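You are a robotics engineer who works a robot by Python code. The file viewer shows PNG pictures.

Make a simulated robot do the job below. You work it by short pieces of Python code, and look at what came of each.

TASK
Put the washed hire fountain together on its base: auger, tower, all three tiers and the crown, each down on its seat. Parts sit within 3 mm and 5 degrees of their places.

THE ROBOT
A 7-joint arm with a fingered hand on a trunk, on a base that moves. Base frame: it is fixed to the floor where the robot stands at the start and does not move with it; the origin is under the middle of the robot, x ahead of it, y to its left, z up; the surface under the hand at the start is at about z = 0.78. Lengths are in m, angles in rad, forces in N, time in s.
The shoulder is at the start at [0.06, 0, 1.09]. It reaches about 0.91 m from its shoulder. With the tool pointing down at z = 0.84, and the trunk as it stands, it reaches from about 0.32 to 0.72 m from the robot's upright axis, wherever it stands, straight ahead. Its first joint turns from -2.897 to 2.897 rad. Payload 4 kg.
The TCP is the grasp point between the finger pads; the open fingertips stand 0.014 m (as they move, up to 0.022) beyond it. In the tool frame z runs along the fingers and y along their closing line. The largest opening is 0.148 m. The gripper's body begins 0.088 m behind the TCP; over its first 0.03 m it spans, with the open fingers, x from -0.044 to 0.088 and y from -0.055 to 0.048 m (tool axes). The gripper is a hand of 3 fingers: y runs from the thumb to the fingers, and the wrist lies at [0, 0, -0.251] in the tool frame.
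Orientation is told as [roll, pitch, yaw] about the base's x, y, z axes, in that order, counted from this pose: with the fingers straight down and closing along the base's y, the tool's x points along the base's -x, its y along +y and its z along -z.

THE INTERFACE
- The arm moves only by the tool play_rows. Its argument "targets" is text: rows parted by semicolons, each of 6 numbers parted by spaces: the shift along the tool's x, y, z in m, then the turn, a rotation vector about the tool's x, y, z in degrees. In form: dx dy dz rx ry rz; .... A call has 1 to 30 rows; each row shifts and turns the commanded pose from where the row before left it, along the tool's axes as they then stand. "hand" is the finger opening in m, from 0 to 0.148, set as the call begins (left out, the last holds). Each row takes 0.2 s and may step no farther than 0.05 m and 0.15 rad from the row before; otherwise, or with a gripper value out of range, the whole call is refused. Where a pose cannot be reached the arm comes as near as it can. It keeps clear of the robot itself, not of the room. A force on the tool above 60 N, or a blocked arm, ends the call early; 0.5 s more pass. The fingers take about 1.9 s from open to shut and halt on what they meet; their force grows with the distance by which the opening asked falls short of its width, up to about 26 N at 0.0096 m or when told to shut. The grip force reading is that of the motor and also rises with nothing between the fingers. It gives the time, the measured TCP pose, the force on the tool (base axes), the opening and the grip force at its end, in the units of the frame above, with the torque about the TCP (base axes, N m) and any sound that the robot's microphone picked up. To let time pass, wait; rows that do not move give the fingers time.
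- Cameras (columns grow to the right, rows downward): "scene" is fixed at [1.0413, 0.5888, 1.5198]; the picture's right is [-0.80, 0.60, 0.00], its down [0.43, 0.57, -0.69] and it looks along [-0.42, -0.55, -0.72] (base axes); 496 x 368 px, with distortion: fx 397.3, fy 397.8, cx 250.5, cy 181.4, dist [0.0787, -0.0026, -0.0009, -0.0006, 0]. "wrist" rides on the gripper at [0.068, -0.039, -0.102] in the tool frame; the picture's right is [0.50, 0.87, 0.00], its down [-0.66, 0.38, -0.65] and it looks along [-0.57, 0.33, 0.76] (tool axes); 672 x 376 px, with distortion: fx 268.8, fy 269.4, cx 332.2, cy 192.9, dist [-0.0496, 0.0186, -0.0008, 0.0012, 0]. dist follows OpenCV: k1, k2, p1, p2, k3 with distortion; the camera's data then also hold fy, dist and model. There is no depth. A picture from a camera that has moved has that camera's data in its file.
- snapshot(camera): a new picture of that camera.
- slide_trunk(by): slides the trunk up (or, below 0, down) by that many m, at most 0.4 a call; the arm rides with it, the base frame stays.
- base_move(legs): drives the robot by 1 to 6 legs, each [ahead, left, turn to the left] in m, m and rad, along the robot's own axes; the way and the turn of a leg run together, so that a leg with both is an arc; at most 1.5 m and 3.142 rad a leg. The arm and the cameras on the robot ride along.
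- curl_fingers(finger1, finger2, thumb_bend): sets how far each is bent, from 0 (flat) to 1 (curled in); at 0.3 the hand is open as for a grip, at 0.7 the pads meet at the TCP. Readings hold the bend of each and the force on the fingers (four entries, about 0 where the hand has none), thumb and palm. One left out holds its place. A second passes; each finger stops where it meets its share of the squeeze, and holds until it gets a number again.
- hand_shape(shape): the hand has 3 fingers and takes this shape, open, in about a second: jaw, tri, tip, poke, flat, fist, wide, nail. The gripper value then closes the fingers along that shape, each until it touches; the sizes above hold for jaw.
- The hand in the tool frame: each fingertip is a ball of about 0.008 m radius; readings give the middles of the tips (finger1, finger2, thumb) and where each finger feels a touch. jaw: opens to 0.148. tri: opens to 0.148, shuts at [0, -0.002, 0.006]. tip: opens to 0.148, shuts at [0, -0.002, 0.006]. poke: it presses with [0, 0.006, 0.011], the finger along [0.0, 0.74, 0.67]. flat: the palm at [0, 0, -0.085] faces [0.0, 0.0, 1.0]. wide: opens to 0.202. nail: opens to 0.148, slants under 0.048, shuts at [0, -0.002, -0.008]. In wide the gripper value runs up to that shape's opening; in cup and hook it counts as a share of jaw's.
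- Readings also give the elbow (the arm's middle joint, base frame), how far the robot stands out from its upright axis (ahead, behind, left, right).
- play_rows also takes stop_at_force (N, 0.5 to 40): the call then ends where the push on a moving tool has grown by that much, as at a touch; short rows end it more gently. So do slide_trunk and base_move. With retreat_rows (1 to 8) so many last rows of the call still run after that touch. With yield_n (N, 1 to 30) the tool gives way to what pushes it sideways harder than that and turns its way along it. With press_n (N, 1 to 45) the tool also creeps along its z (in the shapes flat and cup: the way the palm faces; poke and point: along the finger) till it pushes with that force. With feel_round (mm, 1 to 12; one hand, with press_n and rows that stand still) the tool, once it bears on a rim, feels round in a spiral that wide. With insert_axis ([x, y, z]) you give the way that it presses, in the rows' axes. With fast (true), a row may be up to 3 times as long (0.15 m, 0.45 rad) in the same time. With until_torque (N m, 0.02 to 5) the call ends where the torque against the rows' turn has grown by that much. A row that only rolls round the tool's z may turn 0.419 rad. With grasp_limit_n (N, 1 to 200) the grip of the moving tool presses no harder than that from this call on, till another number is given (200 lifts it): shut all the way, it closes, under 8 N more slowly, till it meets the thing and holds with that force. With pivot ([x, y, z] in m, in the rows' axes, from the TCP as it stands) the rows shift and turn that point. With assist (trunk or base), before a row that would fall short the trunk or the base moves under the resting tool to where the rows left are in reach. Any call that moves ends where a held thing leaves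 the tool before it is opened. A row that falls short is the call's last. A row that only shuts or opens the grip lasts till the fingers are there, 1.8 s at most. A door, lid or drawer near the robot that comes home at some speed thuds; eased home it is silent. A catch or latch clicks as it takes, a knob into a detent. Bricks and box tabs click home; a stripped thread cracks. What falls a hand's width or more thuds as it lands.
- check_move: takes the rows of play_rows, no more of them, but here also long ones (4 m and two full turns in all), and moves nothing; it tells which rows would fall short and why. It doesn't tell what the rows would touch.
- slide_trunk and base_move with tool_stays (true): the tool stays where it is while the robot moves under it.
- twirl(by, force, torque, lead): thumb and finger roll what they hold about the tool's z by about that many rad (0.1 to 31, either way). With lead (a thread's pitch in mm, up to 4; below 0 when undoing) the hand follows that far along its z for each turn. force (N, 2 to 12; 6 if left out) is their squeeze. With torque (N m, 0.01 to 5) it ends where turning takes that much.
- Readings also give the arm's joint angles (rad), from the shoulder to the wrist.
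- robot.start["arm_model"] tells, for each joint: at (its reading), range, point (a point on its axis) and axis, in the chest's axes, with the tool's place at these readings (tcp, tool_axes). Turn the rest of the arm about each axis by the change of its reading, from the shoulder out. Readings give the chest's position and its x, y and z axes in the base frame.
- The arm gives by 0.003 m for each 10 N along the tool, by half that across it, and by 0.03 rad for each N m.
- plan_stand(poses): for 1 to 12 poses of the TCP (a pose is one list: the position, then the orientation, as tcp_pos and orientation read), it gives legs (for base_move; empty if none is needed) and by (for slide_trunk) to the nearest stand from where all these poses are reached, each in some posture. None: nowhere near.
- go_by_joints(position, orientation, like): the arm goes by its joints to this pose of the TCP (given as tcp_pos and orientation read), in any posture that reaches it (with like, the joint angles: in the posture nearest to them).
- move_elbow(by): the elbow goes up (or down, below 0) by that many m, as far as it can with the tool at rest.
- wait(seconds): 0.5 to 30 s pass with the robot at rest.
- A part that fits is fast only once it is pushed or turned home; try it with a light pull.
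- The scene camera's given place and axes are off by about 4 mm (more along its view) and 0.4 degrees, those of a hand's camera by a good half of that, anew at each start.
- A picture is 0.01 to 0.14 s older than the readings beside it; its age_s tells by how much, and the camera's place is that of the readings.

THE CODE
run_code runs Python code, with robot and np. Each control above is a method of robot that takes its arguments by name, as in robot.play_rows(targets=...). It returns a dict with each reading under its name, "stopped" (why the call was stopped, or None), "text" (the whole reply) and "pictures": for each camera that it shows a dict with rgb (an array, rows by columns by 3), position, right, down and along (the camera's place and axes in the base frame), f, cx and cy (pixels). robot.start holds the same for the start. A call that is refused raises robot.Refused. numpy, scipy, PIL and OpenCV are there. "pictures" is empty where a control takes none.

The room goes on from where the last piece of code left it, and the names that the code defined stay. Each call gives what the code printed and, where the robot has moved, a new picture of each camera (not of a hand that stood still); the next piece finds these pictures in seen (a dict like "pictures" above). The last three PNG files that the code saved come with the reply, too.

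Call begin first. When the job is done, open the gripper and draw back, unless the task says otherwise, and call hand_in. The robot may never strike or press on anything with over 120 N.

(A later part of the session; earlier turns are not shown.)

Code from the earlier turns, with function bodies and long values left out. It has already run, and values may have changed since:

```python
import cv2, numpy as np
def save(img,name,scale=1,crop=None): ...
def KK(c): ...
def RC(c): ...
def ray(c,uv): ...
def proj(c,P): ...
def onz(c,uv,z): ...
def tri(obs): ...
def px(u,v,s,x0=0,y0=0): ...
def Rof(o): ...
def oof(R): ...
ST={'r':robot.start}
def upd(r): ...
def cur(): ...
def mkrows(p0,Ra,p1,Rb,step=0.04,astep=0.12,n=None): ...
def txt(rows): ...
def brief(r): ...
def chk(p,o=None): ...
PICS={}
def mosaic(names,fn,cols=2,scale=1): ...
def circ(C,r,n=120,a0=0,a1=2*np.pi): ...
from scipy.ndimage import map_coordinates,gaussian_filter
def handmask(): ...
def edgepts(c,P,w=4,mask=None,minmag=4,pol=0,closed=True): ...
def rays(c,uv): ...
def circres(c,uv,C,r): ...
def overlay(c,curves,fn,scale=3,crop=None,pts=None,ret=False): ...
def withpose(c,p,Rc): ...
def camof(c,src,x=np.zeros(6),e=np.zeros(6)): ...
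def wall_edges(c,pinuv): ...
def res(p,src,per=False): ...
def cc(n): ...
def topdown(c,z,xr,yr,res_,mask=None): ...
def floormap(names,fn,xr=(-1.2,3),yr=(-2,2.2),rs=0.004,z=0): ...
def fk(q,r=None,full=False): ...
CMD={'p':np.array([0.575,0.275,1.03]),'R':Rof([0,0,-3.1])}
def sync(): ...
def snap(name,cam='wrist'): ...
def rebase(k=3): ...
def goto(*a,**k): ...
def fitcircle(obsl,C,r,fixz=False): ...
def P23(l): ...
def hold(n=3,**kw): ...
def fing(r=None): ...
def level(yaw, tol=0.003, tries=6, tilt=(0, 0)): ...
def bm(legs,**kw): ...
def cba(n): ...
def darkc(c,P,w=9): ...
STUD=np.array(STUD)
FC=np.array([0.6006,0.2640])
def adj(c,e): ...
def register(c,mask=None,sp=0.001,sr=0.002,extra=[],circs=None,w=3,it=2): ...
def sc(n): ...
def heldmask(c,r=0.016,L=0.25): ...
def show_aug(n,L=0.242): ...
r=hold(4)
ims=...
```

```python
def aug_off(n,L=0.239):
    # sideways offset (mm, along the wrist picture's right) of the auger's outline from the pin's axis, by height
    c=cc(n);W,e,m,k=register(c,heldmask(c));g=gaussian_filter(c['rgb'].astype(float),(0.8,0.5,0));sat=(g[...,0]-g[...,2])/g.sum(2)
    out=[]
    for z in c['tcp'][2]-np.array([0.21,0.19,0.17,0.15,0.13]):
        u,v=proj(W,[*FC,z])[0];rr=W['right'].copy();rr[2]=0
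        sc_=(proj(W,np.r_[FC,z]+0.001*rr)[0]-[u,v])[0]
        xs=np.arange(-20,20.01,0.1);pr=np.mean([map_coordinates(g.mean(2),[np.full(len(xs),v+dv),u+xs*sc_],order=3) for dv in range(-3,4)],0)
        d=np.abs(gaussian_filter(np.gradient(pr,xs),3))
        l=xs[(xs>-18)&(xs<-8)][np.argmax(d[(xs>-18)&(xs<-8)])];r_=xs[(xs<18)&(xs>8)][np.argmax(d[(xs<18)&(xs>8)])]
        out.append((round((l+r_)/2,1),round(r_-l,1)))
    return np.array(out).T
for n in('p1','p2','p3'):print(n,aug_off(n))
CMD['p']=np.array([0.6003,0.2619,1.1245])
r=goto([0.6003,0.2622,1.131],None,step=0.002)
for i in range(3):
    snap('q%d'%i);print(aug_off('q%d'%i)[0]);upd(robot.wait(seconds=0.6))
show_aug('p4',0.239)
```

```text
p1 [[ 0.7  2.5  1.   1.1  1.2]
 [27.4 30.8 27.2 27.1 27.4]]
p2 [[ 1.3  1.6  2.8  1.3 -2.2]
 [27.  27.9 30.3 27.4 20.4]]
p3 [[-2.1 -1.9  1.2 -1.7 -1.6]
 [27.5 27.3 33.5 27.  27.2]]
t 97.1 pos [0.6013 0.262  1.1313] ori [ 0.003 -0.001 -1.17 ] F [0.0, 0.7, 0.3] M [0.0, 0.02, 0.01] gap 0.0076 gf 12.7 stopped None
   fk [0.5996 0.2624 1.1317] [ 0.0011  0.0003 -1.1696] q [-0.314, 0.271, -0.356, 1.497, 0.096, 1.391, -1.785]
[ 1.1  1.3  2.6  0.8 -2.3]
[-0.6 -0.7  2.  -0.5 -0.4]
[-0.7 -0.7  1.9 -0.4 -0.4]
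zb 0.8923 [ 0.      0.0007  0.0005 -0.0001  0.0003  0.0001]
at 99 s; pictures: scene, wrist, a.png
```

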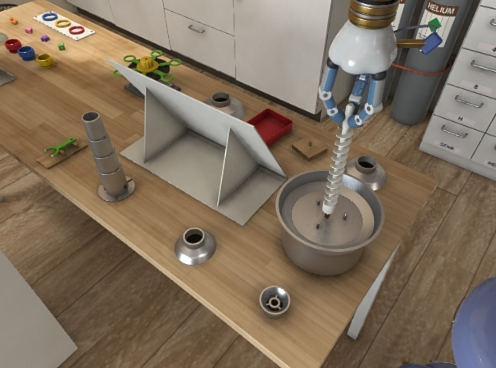

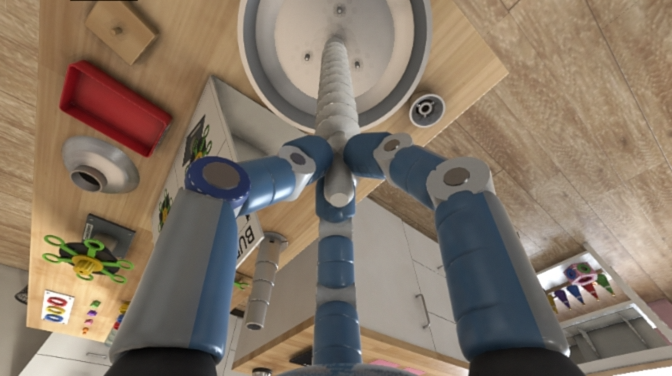

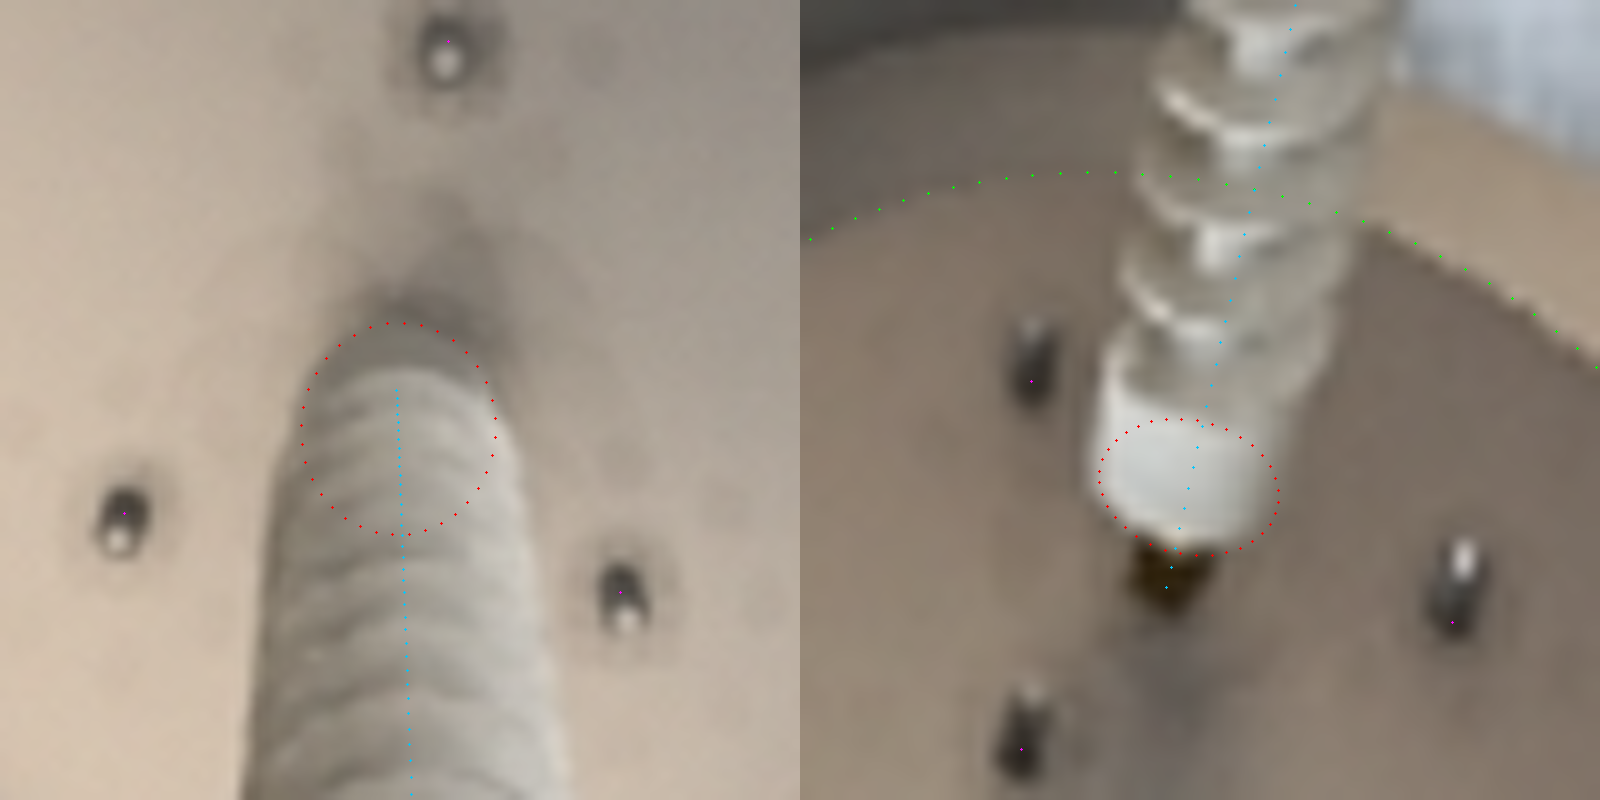

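```python
r=goto([0.6000,0.2633,1.130],None);upd(robot.wait(seconds=1.5));snap('q');print(aug_off('q')[0])
r=goto([0.6000,0.2633,1.118],None,step=0.0007,stop_at_force=2.0)
r=upd(robot.wait(seconds=1.0));print(r['force'],r.get('mean force'),r['tcp_pos']);fing()
show_aug('p5',0.239);print(aug_off('p5')[0])
```

```text
t 99.6 pos [0.6007 0.2629 1.1294] ori [ 0.003 -0.002 -1.17 ] F [-0.1, -0.5, -1.0] M [-0.01, 0.0, 0.0] gap 0.0078 gf 12.9 stopped None
   fk [0.5993 0.2624 1.1303] [ 0.0013 -0.0017 -1.1703] q [-0.314, 0.269, -0.356, 1.504, 0.096, 1.384, -1.785]
[1.4 1.5 1.3 1.1 0.9]
SYNC 
t 104.2 pos [0.6005 0.2628 1.1217] ori [ 0.003 -0.002 -1.17 ] F [0.0, 0.0, 1.5] M [0.01, -0.02, -0.01] gap 0.0078 gf 13.2 stopped stopped in row 13: the force on the tool changed by as much as was asked; the commanded pose now lies on the row's line, as far along as the tool got
   fk [0.5983 0.263  1.1228] [ 0.0013 -0.0017 -1.1705] q [-0.312, 0.269, -0.354, 1.527, 0.096, 1.361, -1.787]
[0.3, 0.3, 1.7] [0.23, -0.02, 1.13] [0.6005, 0.2628, 1.1218]
gap 0.0075 gf 12.8 bend [0.68, 0.69, 0.68] ff [12.8, 11.0, 0.0, 0.0, 12.8, 0.0] tips [[0.0108, 0.007, 0.0056], [-0.01, 0.006, 0.0045], [0.0, -0.0101, 0.0056]]
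zb 0.8827999999999999 [-0.0001  0.0005  0.0006 -0.0004  0.0006  0.0001]
[-0.1  0.   0.5  0.5  0.4]
at 105 s; pictures: scene, wrist, a.png
```

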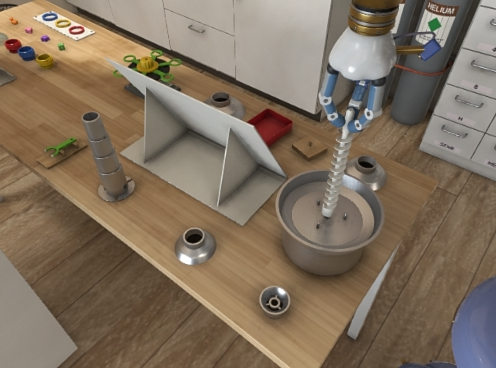

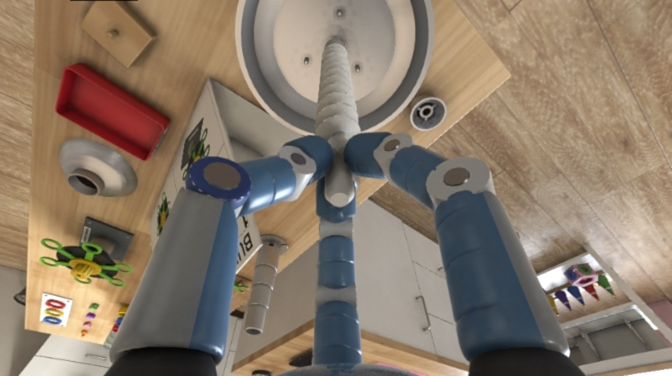

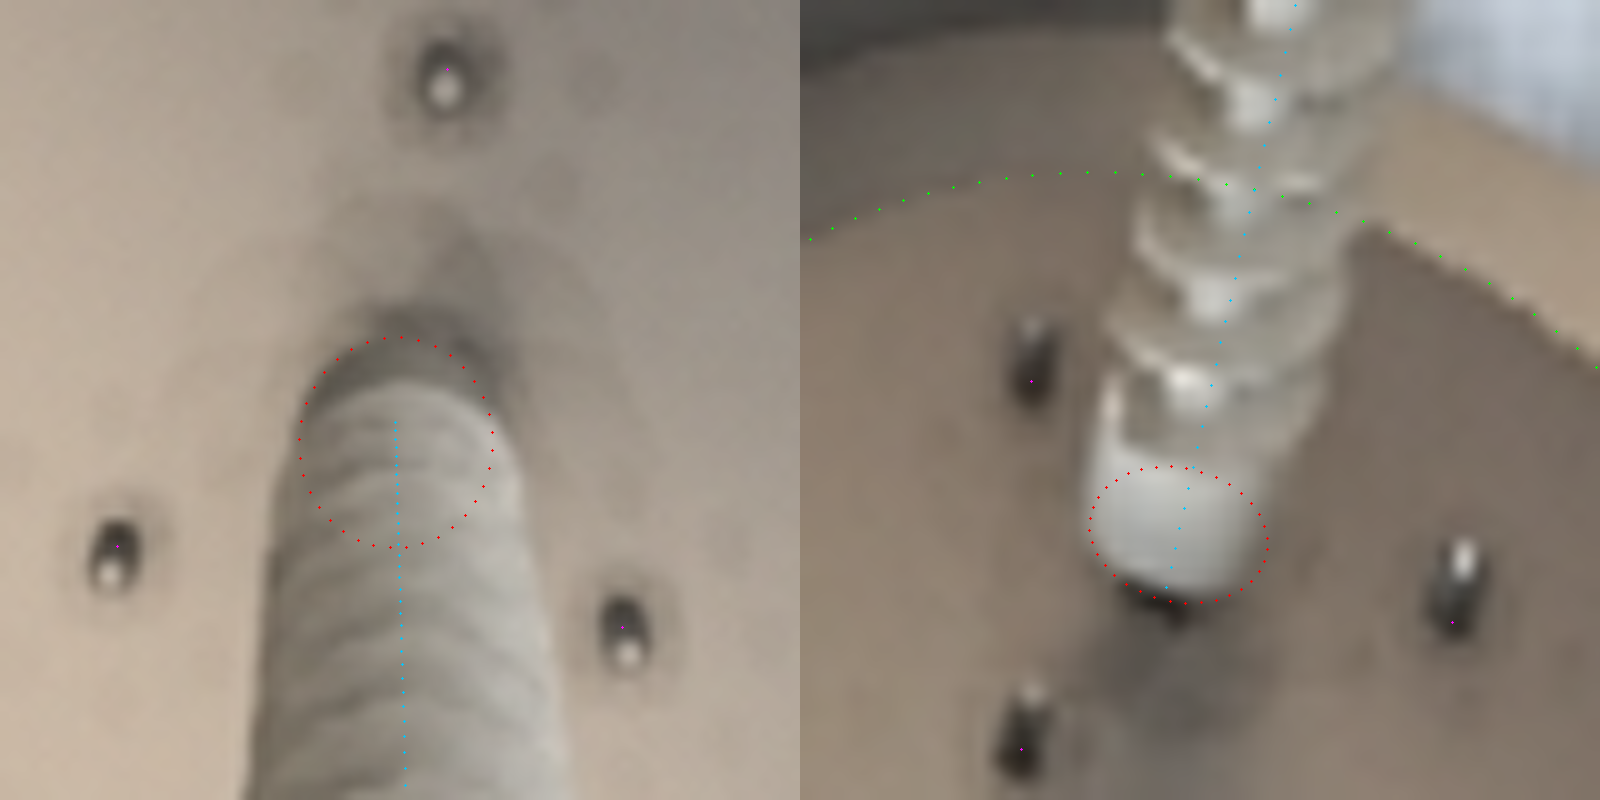

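```python
z0=ST['r']['tcp_pos'][2]
for i in range(16):
    r=upd(robot.play_rows(targets=txt([[0,0,0,0,0,2]]*3+[[0]*6]*2),press_n=2))
    print(i,r['tcp_pos'],r['orientation'],r.get('mean force'),r['moment'],r['stopped'])
    if r['tcp_pos'][2]<z0-0.0035 or r['stopped']: break
sync();fing()
show_aug('p6',0.239)
```

```text
0 [0.5995, 0.2647, 1.1233] [0.004, -0.002, -1.267] [0.04, 0.04, 1.52] [0.01, -0.01, -0.03] None
1 [0.5995, 0.2644, 1.1232] [0.001, -0.001, -1.375] [0.3, -0.1, 1.63] [0.01, -0.01, 0.01] None
2 [0.5999, 0.2644, 1.1229] [0.001, 0.001, -1.482] [0.09, 0.01, 1.81] [0.01, 0.01, 0.0] None
3 [0.5998, 0.2642, 1.1229] [0.002, -0.002, -1.583] [0.22, -0.28, 1.34] [-0.01, -0.02, 0.02] None
4 [0.6015, 0.2643, 1.121] [0.002, -0.001, -1.688] [-0.18, -0.17, 1.45] [0.01, 0.0, -0.03] None
5 [0.6011, 0.2646, 1.1209] [0.003, -0.002, -1.792] [-0.08, -0.08, 0.59] [0.02, 0.03, 0.0] None
6 [0.6009, 0.2635, 1.121] [0.003, -0.001, -1.897] [0.28, 0.25, 0.94] [-0.02, -0.02, -0.02] None
7 [0.6006, 0.2645, 1.1209] [0.003, -0.001, -2.002] [0.12, 0.29, -0.38] [-0.04, 0.0, -0.02] None
8 [0.6009, 0.2633, 1.1163] [0.004, 0.005, -2.108] [-0.21, 0.12, -0.3] [-0.02, 0.02, -0.03] None
gap 0.0076 gf 12.5 bend [0.68, 0.69, 0.68] ff [12.8, 11.0, 0.0, 0.0, 12.4, 0.0] tips [[0.0097, 0.0062, 0.0056], [-0.0103, 0.0049, 0.005], [0.0, -0.0111, 0.0055]]
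zb 0.8773000000000001 [ 0.0004  0.0003  0.0005  0.0001 -0.0008  0.0001]
at 119 s; pictures: scene, wrist, a.png
```

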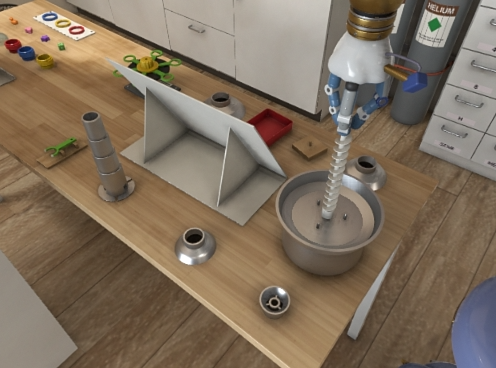

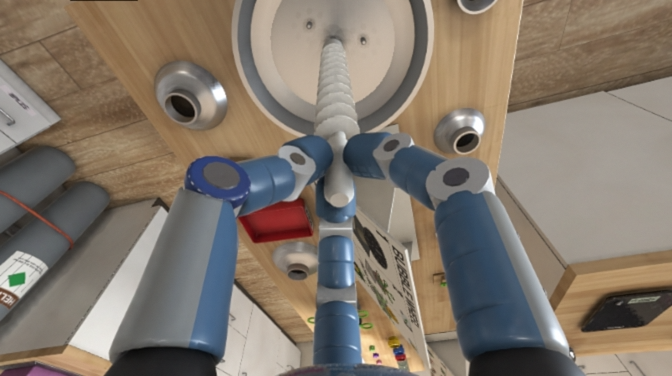

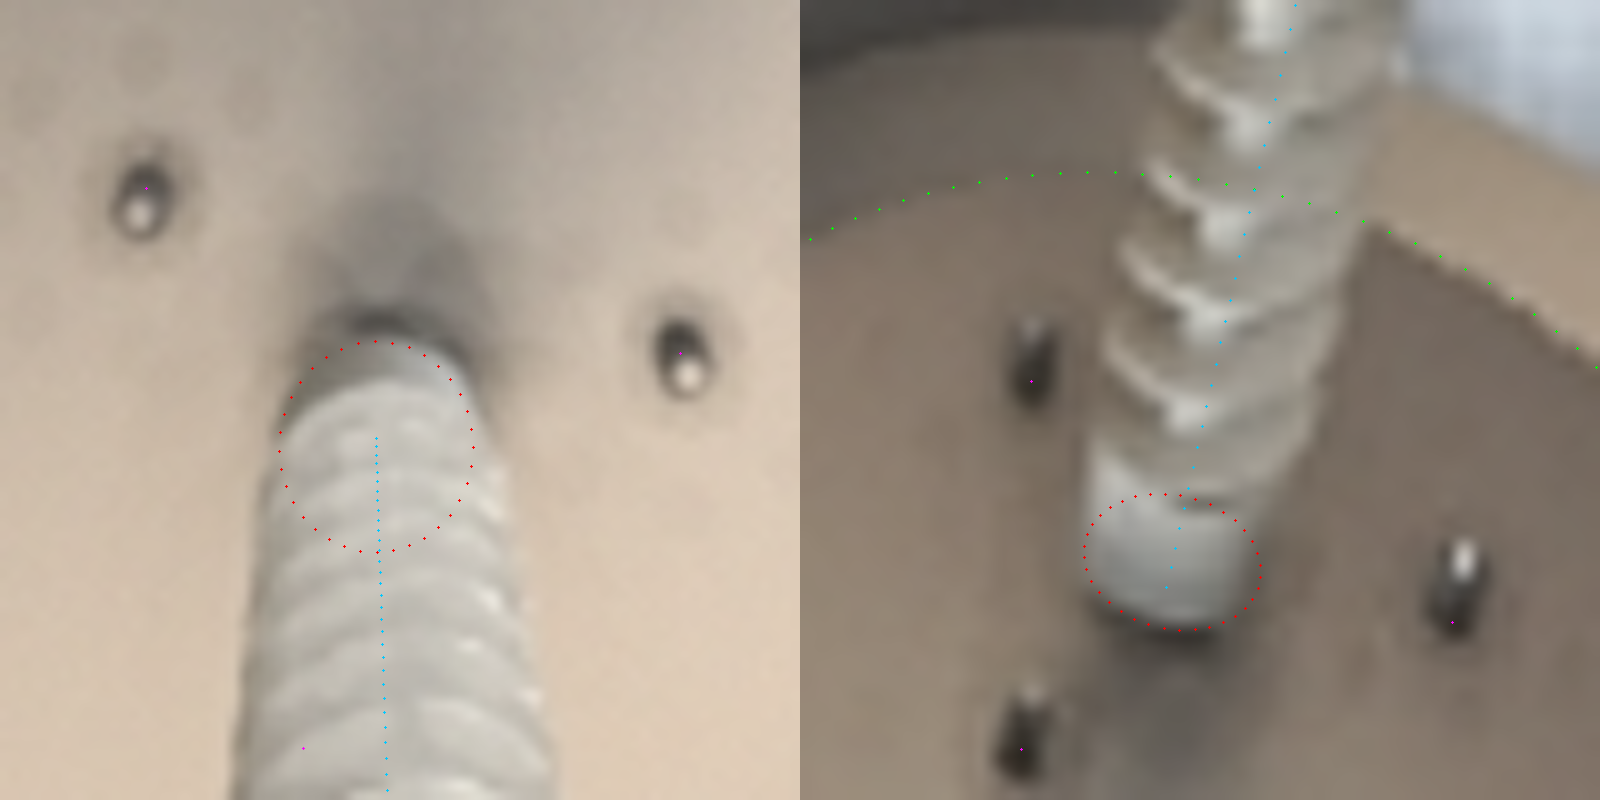

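```python
r=goto(CMD['p']+[0,0,-0.014],None,step=0.001,stop_at_force=3.0)
r=upd(robot.wait(seconds=0.6));print(r.get('mean force'),r['tcp_pos'])
r=hold(8,press_n=4);print(r.get('mean force'),r['tcp_pos']);sync();fing()
show_aug('p7',0.239);print(aug_off('p7')[0])
```

```text
SYNC 
t 121.5 pos [0.6011 0.2627 1.109 ] ori [ 0.004  0.005 -2.108] F [-1.0, -0.4, 1.3] M [-0.02, 0.01, -0.02] gap 0.0077 gf 14.9 stopped stopped in row 11: the force on the tool changed by as much as was asked; the commanded pose now lies on the row's line, as far along as the tool got
   fk [0.5998 0.2638 1.109 ] [ 0.004   0.0051 -2.109 ] q [-0.391, 0.284, -0.452, 1.562, 0.133, 1.326, -0.876]
[0.02, 0.27, 1.62] [0.601, 0.2627, 1.109]
[-0.05, 0.16, 2.73] [0.6011, 0.2628, 1.1086]
gap 0.0083 gf 17.9 bend [0.68, 0.69, 0.68] ff [17.6, 16.7, 0.0, 0.1, 17.7, 0.0] tips [[0.0102, 0.0066, 0.0051], [-0.009, 0.0045, 0.0045], [0.0002, -0.0101, 0.0055]]
zb 0.8696 [ 0.0003  0.001   0.0002  0.0005 -0.0005  0.0001]
[ 0.4 -0.2  0.7 -1.6  1.1]
at 124 s; pictures: scene, wrist, a.png
```

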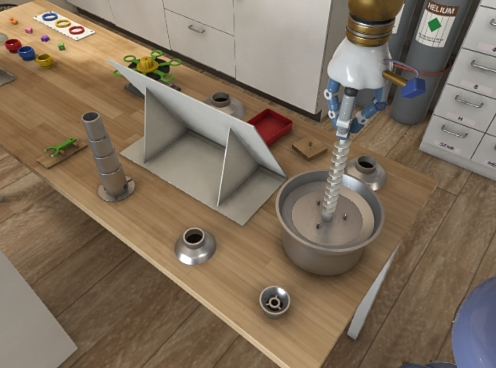

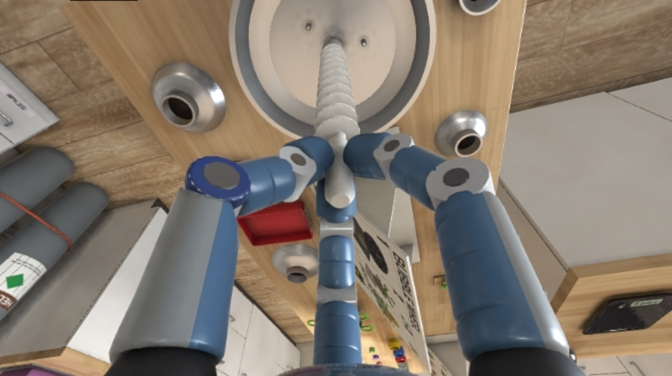

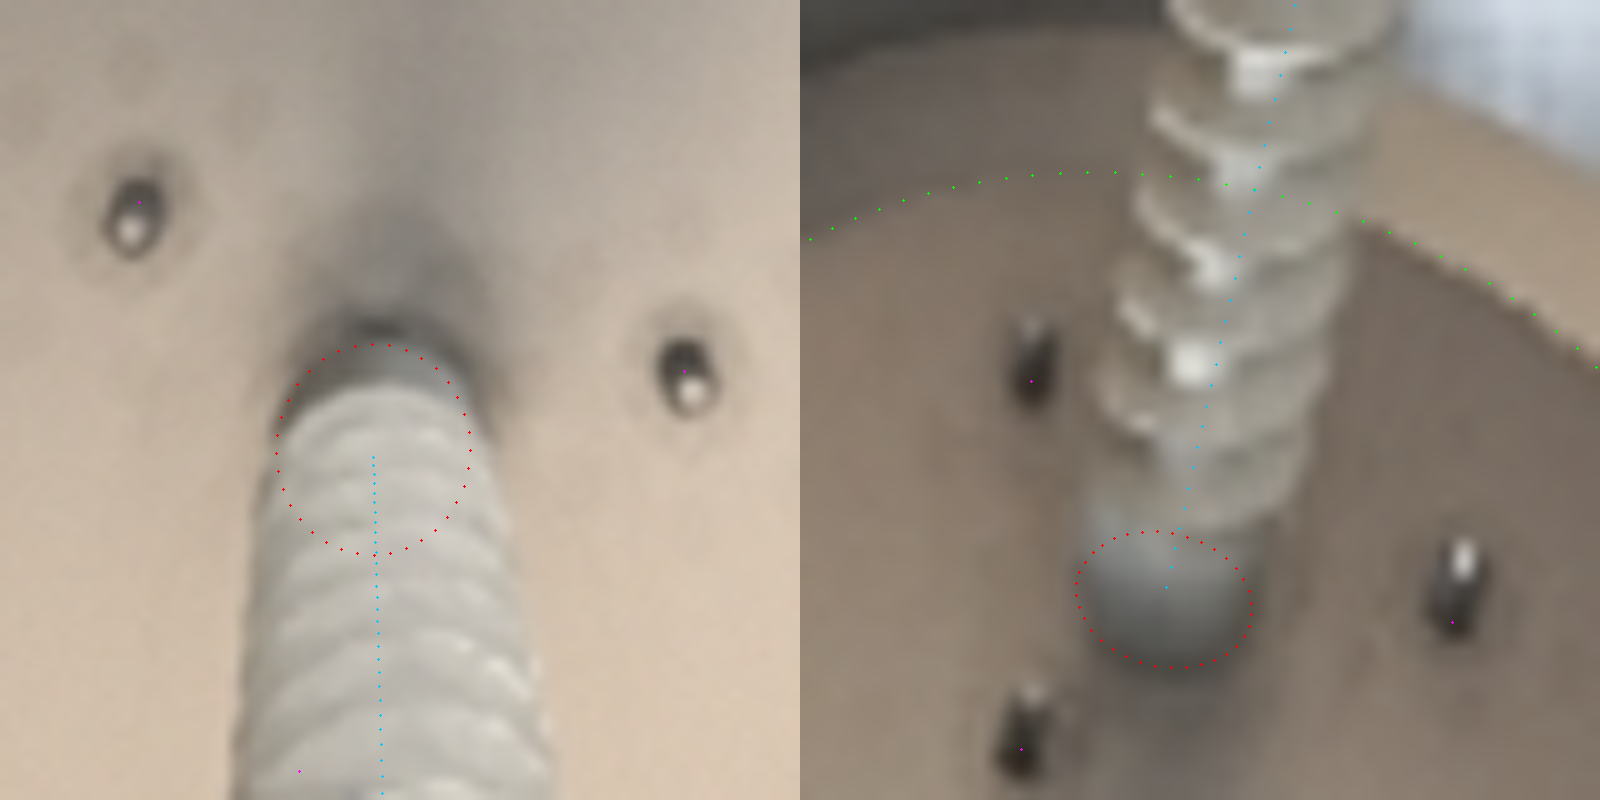

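```python
r=goto(CMD['p']+[0,0,0.0005],None)
r=hold(4,hand=0.0,grasp_limit_n=5);fing()
r=hold(3,hand=0.02);fing()
r=hold(1,hand=0.06);fing();snap('p8')
r=goto(CMD['p']+[0,0,0.06],None,step=0.015)
r=hold(1,hand=0.14)
snap('p9');snap('p9s','scene')
cv=[[[*FC,z] for z in np.arange(0.872,1.15,0.01)],circ([*FC,1.124],0.004,12)]
overlay(cc('p9'),cv,'a.png',5,(240,0,440,180));overlay(sc('p9s'),cv,'b.png',7,(290,90,390,240))
```

```text
t 124.9 pos [0.6007 0.2623 1.1088] ori [ 0.004  0.005 -2.108] F [1.1, 0.2, 3.4] M [-0.03, 0.02, 0.02] gap 0.0082 gf 17.1 stopped None
   fk [0.5991 0.2628 1.109 ] [ 0.0042  0.0036 -2.1088] q [-0.389, 0.286, -0.452, 1.56, 0.133, 1.325, -0.878]
gap 0.0086 gf 5.2 bend [0.67, 0.68, 0.68] ff [6.1, 5.1, 0.0, 0.0, 5.9, 0.0] tips [[0.0105, 0.0068, 0.0063], [-0.0097, 0.006, 0.0059], [0.0, -0.011, 0.0063]]
gap 0.0185 gf 0.0 bend [0.65, 0.65, 0.65] ff [0.1, 0.0, 0.0, 0.1, 0.0, 0.0] tips [[0.0156, 0.0088, 0.0064], [-0.0148, 0.0092, 0.0056], [-0.0002, -0.0181, 0.0061]]
gap 0.058 gf 0.0 bend [0.54, 0.54, 0.54] ff [0.1, 0.0, 0.1, 0.0, 0.0, 0.0] tips [[0.0329, 0.0191, 0.0061], [-0.0325, 0.0194, 0.0065], [-0.0003, -0.0383, 0.0062]]
t 131.0 pos [0.6008 0.2643 1.1672] ori [ 0.004  0.004 -2.108] F [-1.1, -0.3, 0.6] M [-0.01, 0.0, -0.04] gap 0.0581 gf 0.0 stopped None
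   fk [0.6003 0.2632 1.1674] [ 0.0033  0.0031 -2.1093] q [-0.377, 0.274, -0.447, 1.393, 0.122, 1.501, -0.862]
at 133 s; pictures: scene, wrist, a.png, b.png
```

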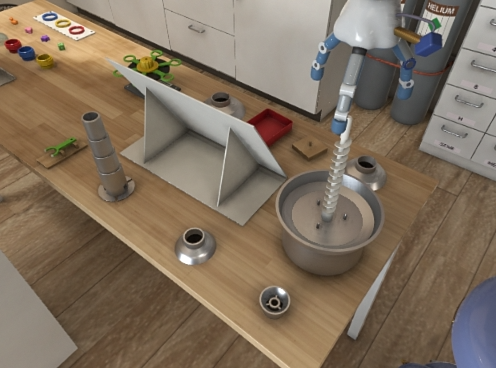

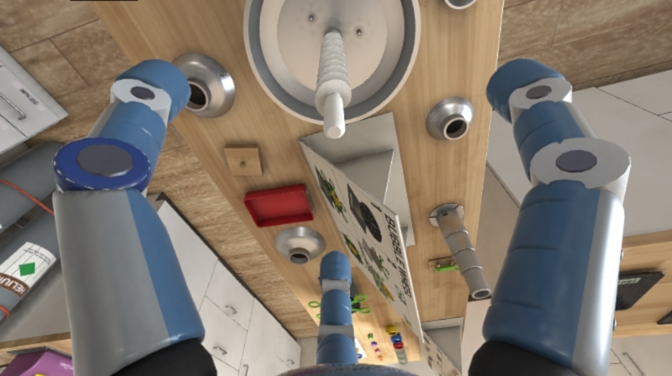

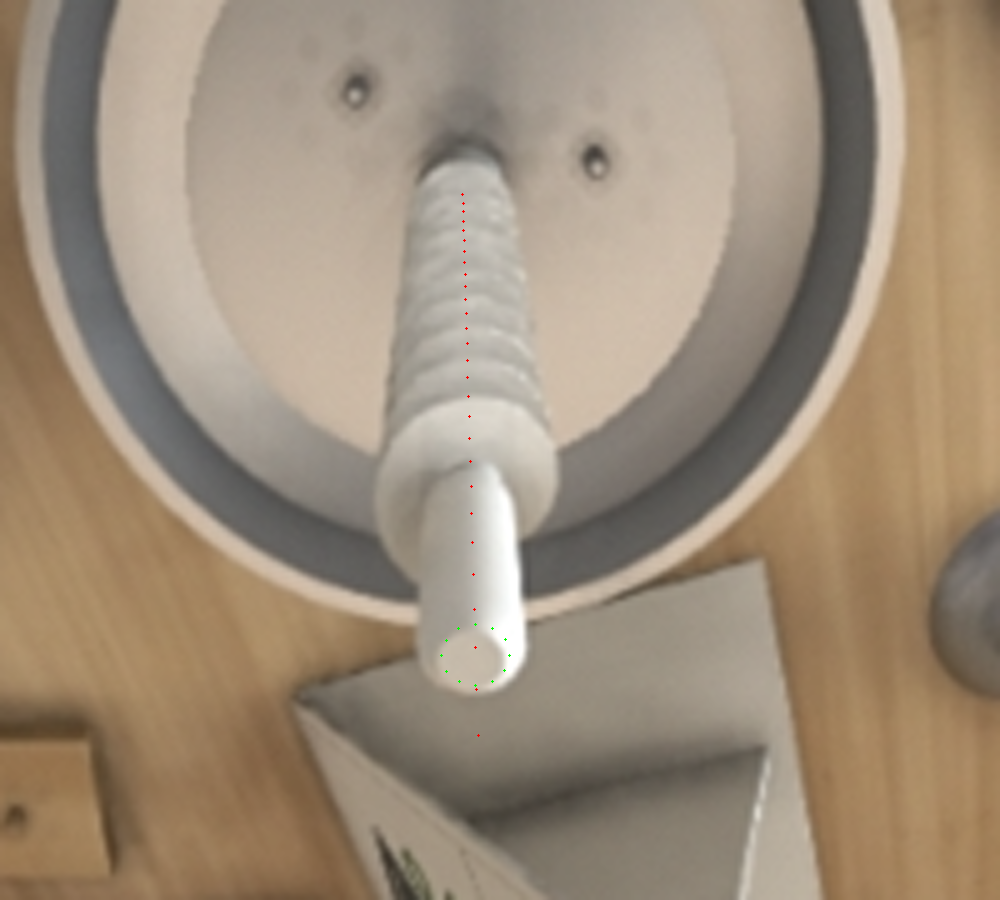

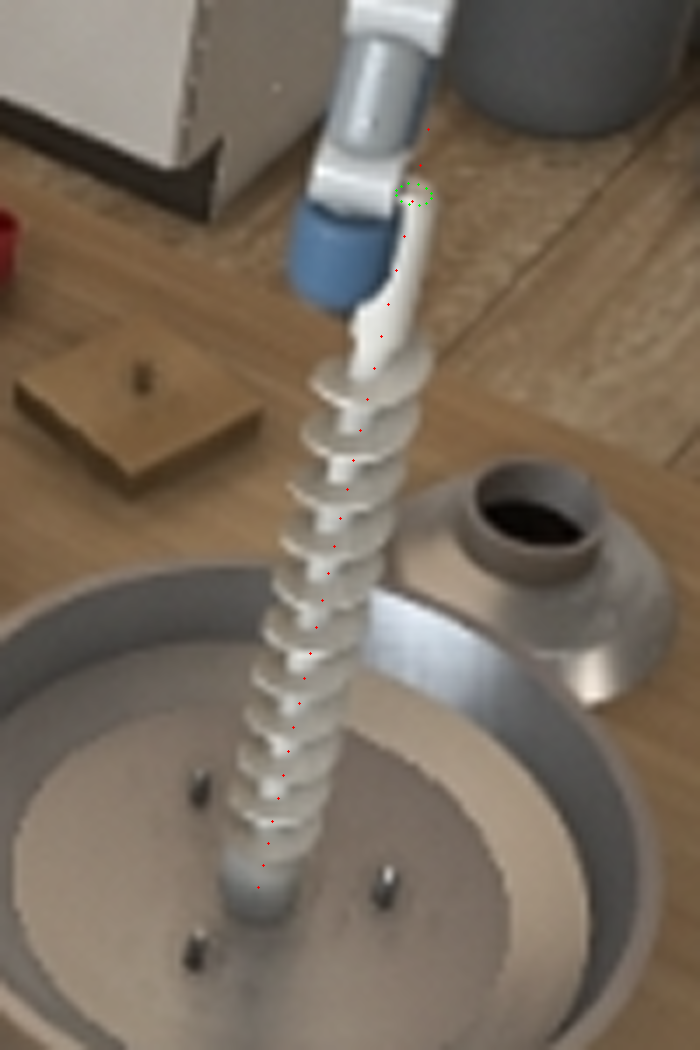

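```python
TA=np.radians(14.3);UV=np.array([[np.cos(TA),np.sin(TA)],[-np.sin(TA),np.cos(TA)]])
def drive_uv(u,v,h=None,**kw):
    x,y,th=ST['r']['robot x, y, heading'];t=UV.T@np.array([u,v]);d=t-[x,y]
    leg=[d[0]*np.cos(th)+d[1]*np.sin(th),-d[0]*np.sin(th)+d[1]*np.cos(th),0]
    legs=[leg]
    if h is not None: legs.append([0,0,h-th])
    r=bm([[float(a) for a in l] for l in legs],**kw);print('uv',UV@np.array(r['robot x, y, heading'][:2]));return r
r=goto([0.60,0.30,1.24],None,step=0.03)
r=goto([0.62,0.35,1.24],[0,0,-2.4],step=0.03)
r=drive_uv(1.27,0.61)
```

```text
t 133.7 pos [0.6012 0.3025 1.2381] ori [ 0.006  0.004 -2.108] F [-0.3, 0.3, -0.3] M [-0.01, -0.02, 0.01] gap 0.1382 gf 0.1 stopped None
   fk [0.5993 0.302  1.2374] [ 0.0038  0.003  -2.1089] q [-0.407, 0.173, -0.429, 1.299, 0.077, 1.684, -0.806]
t 134.8 pos [0.6194 0.3528 1.239 ] ori [ 0.001 -0.009 -2.398] F [0.0, -0.8, 0.5] M [-0.03, 0.0, -0.02] gap 0.1382 gf 0.0 stopped None
   fk [0.6185 0.3521 1.238 ] [ 0.0015 -0.0095 -2.3999] q [-0.52, 0.031, -0.38, 1.457, 0.003, 1.651, -0.367]
t 139.5 pos [1.2283 0.5027 1.238 ] ori [-0.001 -0.003 -2.411] F [0.6, -0.6, 0.0] M [-0.03, 0.01, -0.01] gap 0.1382 gf 0.0 stopped None
base [1.081, 0.9004, -1.345] [0.504, 0.333, 0.325, 0.27] [1.081, 0.9026, 1.0905]
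uv [1.2699 0.6055]
at 139 s; pictures: scene, wrist
```

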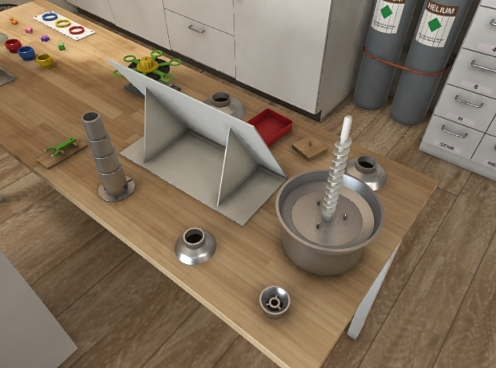

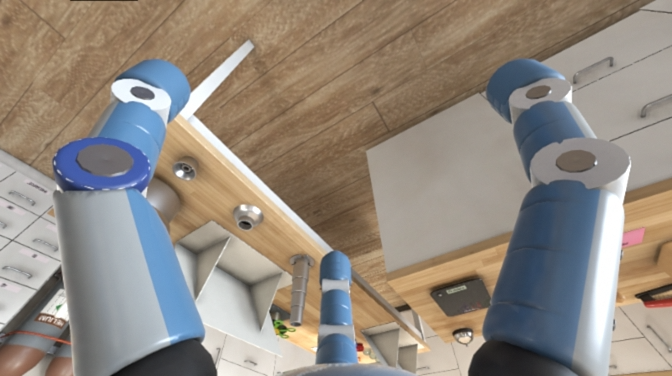

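```python
c=cc(snap('f1'))
print('leg',UV@onz(c,[251,44],0)[:2],'counter',UV@onz(c,[367,150],0)[:2],UV@onz(c,[485,92],0)[:2],'edge',UV@onz(c,[330,252],0.78)[:2],UV@onz(c,[181,115],0.78)[:2])
r=drive_uv(1.275,-0.02)
```

```text
leg [0.8916 0.2043] counter [ 1.0732 -0.5746] [ 1.739  -0.5869] edge [ 0.9404 -0.3909] [0.929  0.2106]
t 144.3 pos [ 1.3898 -0.0985  1.2372] ori [-0.001 -0.004 -2.407] F [-0.9, 0.6, -0.1] M [0.02, -0.03, 0.02] gap 0.1382 gf 0.1 stopped None
base [1.2385, 0.303, -1.341] [0.504, 0.34, 0.325, 0.272] [1.242, 0.3015, 1.0892]
uv [ 1.275  -0.0123]
at 144 s; pictures: scene, wrist
```

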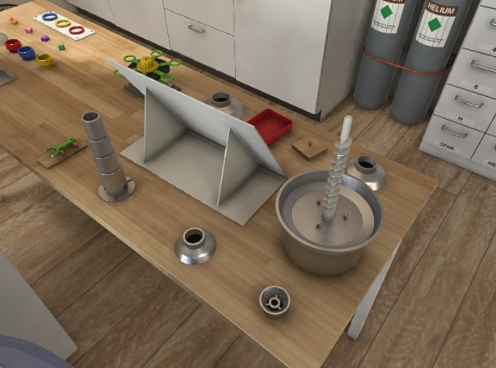

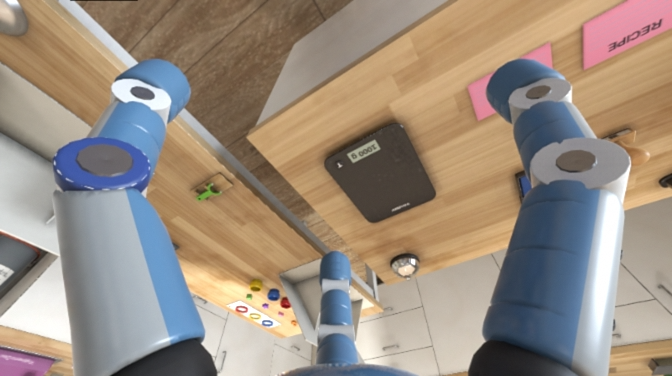

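```python
r=bm([[0,0,-0.85]])
r=goto([0.93,-0.08,1.12],[0,0,-2.9]);snap('T1')
r=goto([0.895,-0.16,1.08],[0,0,-2.0]);snap('T2')
save(PICS['T1']['rgb'],'a.png',2.3);save(PICS['T2']['rgb'],'b.png',5,(210,0,470,190))
```

```text
t 146.8 pos [ 1.035  -0.0721  1.2382] ori [-0.001 -0.005  3.015] F [0.0, 0.0, 0.2] M [0.0, -0.01, -0.01] gap 0.1382 gf 0.0 stopped None
base [1.2389, 0.298, -2.205] [0.504, 0.328, 0.325, 0.314] [1.2419, 0.3017, 1.0892]
t 148.0 pos [ 0.9292 -0.0794  1.1193] ori [ 0.004  0.004 -2.896] F [-0.9, 0.6, 0.1] M [0.02, 0.03, 0.0] gap 0.1382 gf 0.0 stopped None
   fk [ 0.931  -0.079   1.1191] [ 0.004   0.0046 -2.8994] q [-0.302, 0.241, -0.447, 1.585, 0.112, 1.342, -1.031]
t 150.7 pos [ 0.895  -0.1598  1.081 ] ori [-0.002 -0.001 -2.002] F [0.1, 0.0, 1.4] M [0.01, 0.02, 0.01] gap 0.1382 gf 0.0 stopped None
   fk [ 0.8962 -0.1582  1.0803] [-0.001  -0.0011 -2.    ] q [-0.147, 0.504, -0.25, 1.304, 0.122, 1.347, -1.871]
at 151 s; pictures: scene, wrist, a.png, b.png
```

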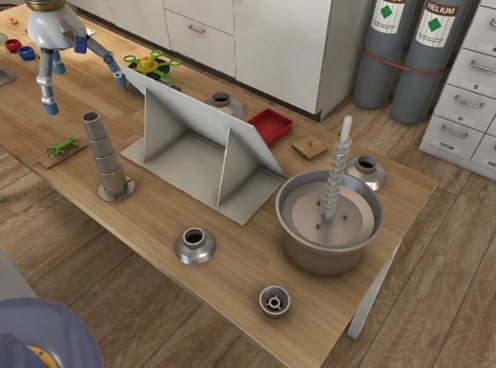

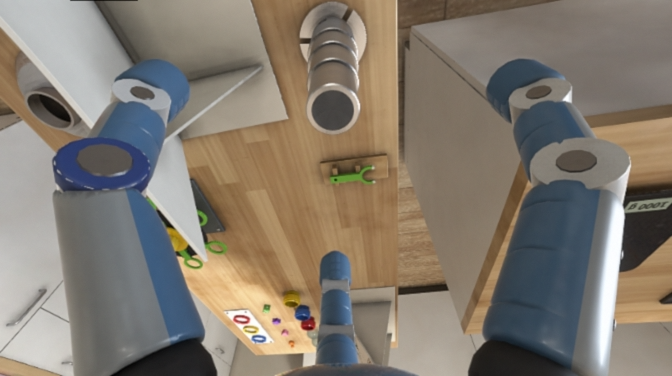

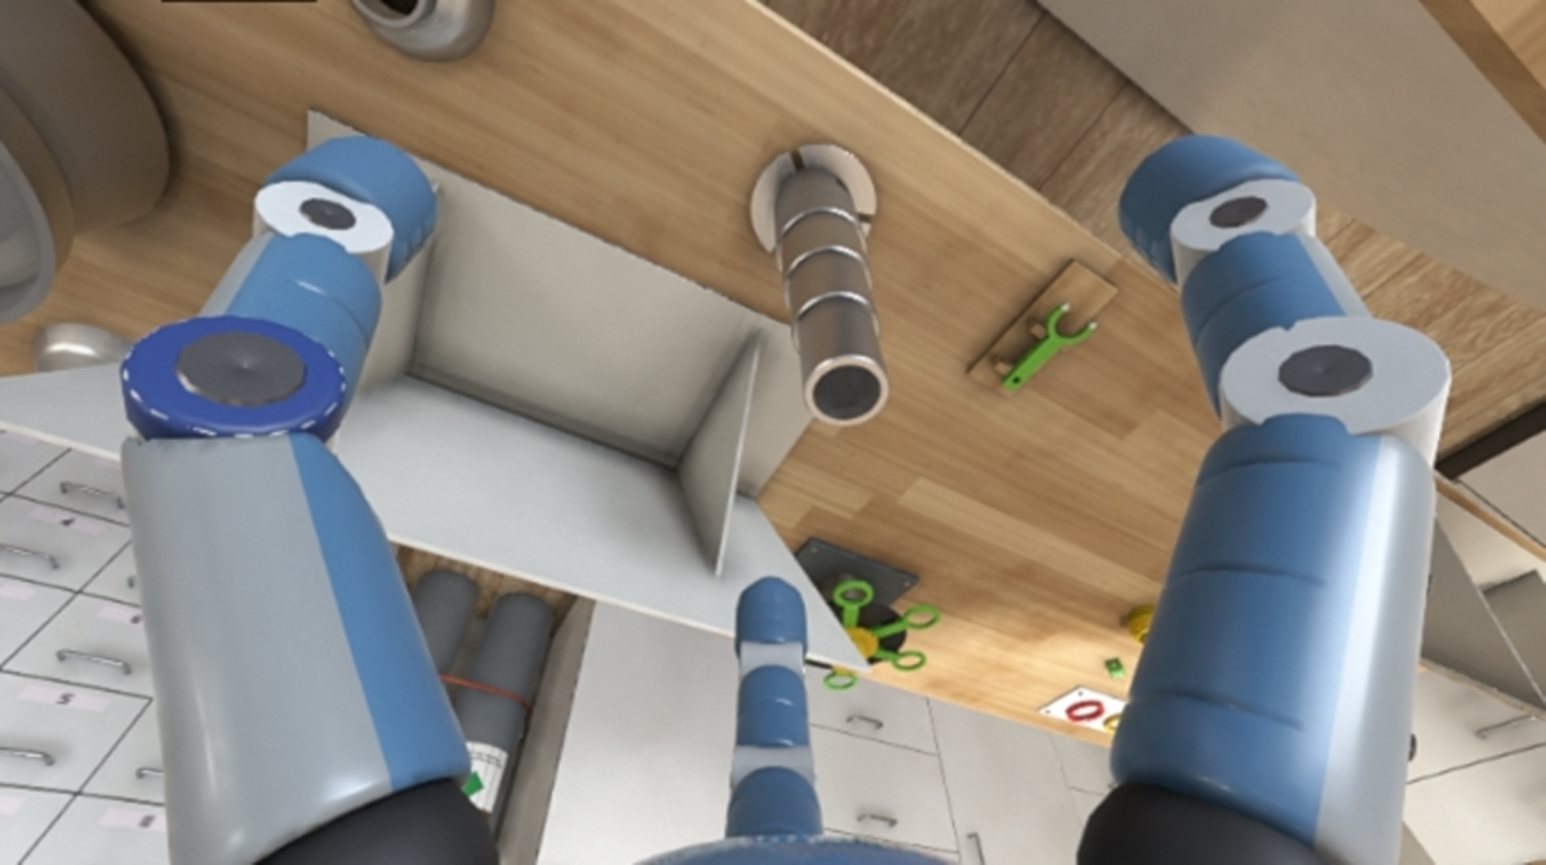

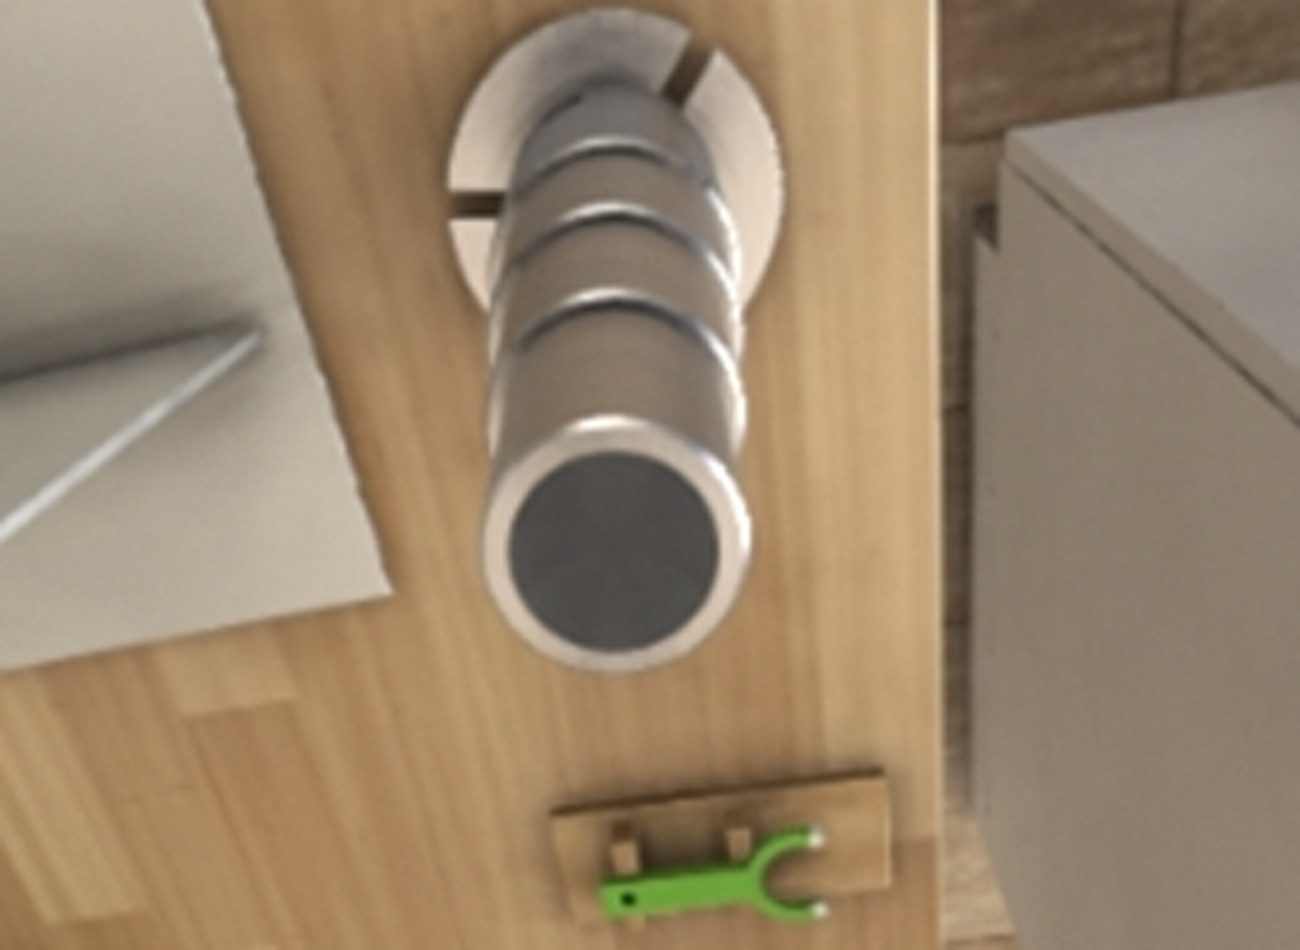

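```python
r=goto([0.895,-0.16,1.09],[0,0,-3.3]);snap('T3')
r=goto([0.895,-0.16,1.09],[0,0,1.75]);snap('T4')
def fitring(names,C,r,pol=0,w=4,it=3,mask=HM2 if 'HM2' in globals() else None,minmag=5,fixz=False,n=60):
    p=np.r_[C,r]
    for k in range(it):
        ob=[(cc(n_),edgepts(cc(n_),circ(p[:3],p[3],n),w=w if k==0 else 2,mask=mask,minmag=minmag,pol=pol)[0]) for n_ in names]
        p,m=fitcircle([o for o in ob if len(o[1])],p[:3],p[3],fixz)
    return p,m,[len(o[1]) for o in ob]
def darkblob(c,P,w=30,th=0.6):
    u,v=proj(c,P)[0].astype(int);g=c['rgb'].astype(float).mean(2)
    seed=np.median(g[v-3:v+4,u-3:u+4]);m=(g<seed+28).astype(np.uint8);k,lab=cv2.connectedComponents(m);mm=(lab==lab[v,u]).astype(np.uint8)
    cnt=max(cv2.findContours(mm,cv2.RETR_EXTERNAL,cv2.CHAIN_APPROX_NONE)[0],key=len)[:,0].astype(float);return cnt
TN=['T1','T2','T3','T4']
p,m=fitcircle([(cc(n),darkblob(cc(n),[0.894,-0.162,1.0])) for n in TN],[0.894,-0.162,1.0],0.015);print(p,m)
TI=fitring(TN,p[:3],p[3],w=2);print('inner',TI)
TO=fitring(TN,TI[0][:3]-[0,0,0.001],0.019,w=2);print('outer',TO)
TF=fitring(TN,[*TI[0][:2],0.786],0.046,w=3);print('flange',TF)
ims=[topdown(cc(n),0.786,(TI[0][0]-0.06,TI[0][0]+0.06),(TI[0][1]-0.06,TI[0][1]+0.06),0.0002)[0] for n in TN]
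mosaic(ims,'a.png')
```

```text
t 153.4 pos [ 0.8956 -0.1594  1.0904] ori [0.005 0.002 2.979] F [0.9, 0.4, 0.3] M [0.0, -0.02, -0.02] gap 0.1382 gf 0.0 stopped None
   fk [ 0.8957 -0.1594  1.0887] [0.003  0.0013 2.9791] q [-0.304, 0.536, -0.508, 1.276, 0.258, 1.391, -0.656]
t 156.0 pos [ 0.8952 -0.1611  1.0897] ori [0.001 0.    1.752] F [0.7, -0.7, -0.4] M [0.01, -0.02, 0.01] gap 0.1382 gf 0.1 stopped None
   fk [ 0.8959 -0.1609  1.0897] [0.0017 0.0025 1.7525] q [-0.449, 0.59, -0.757, 1.276, 0.398, 1.422, 0.482]
[ 0.8937 -0.1632  1.0016  0.0144] 0.3783891349931744
inner (array([ 0.8937, -0.1633,  1.0017,  0.0149]), np.float64(0.22363376020865267), [60, 60, 60, 60])
outer (array([ 0.8938, -0.1628,  1.0011,  0.0187]), np.float64(0.33030844740946086), [41, 59, 58, 51])
flange (array([ 0.8938, -0.163 ,  0.7849,  0.0438]), np.float64(0.18834111528251185), [46, 37, 33, 31])
at 156 s; pictures: scene, wrist, a.png
```

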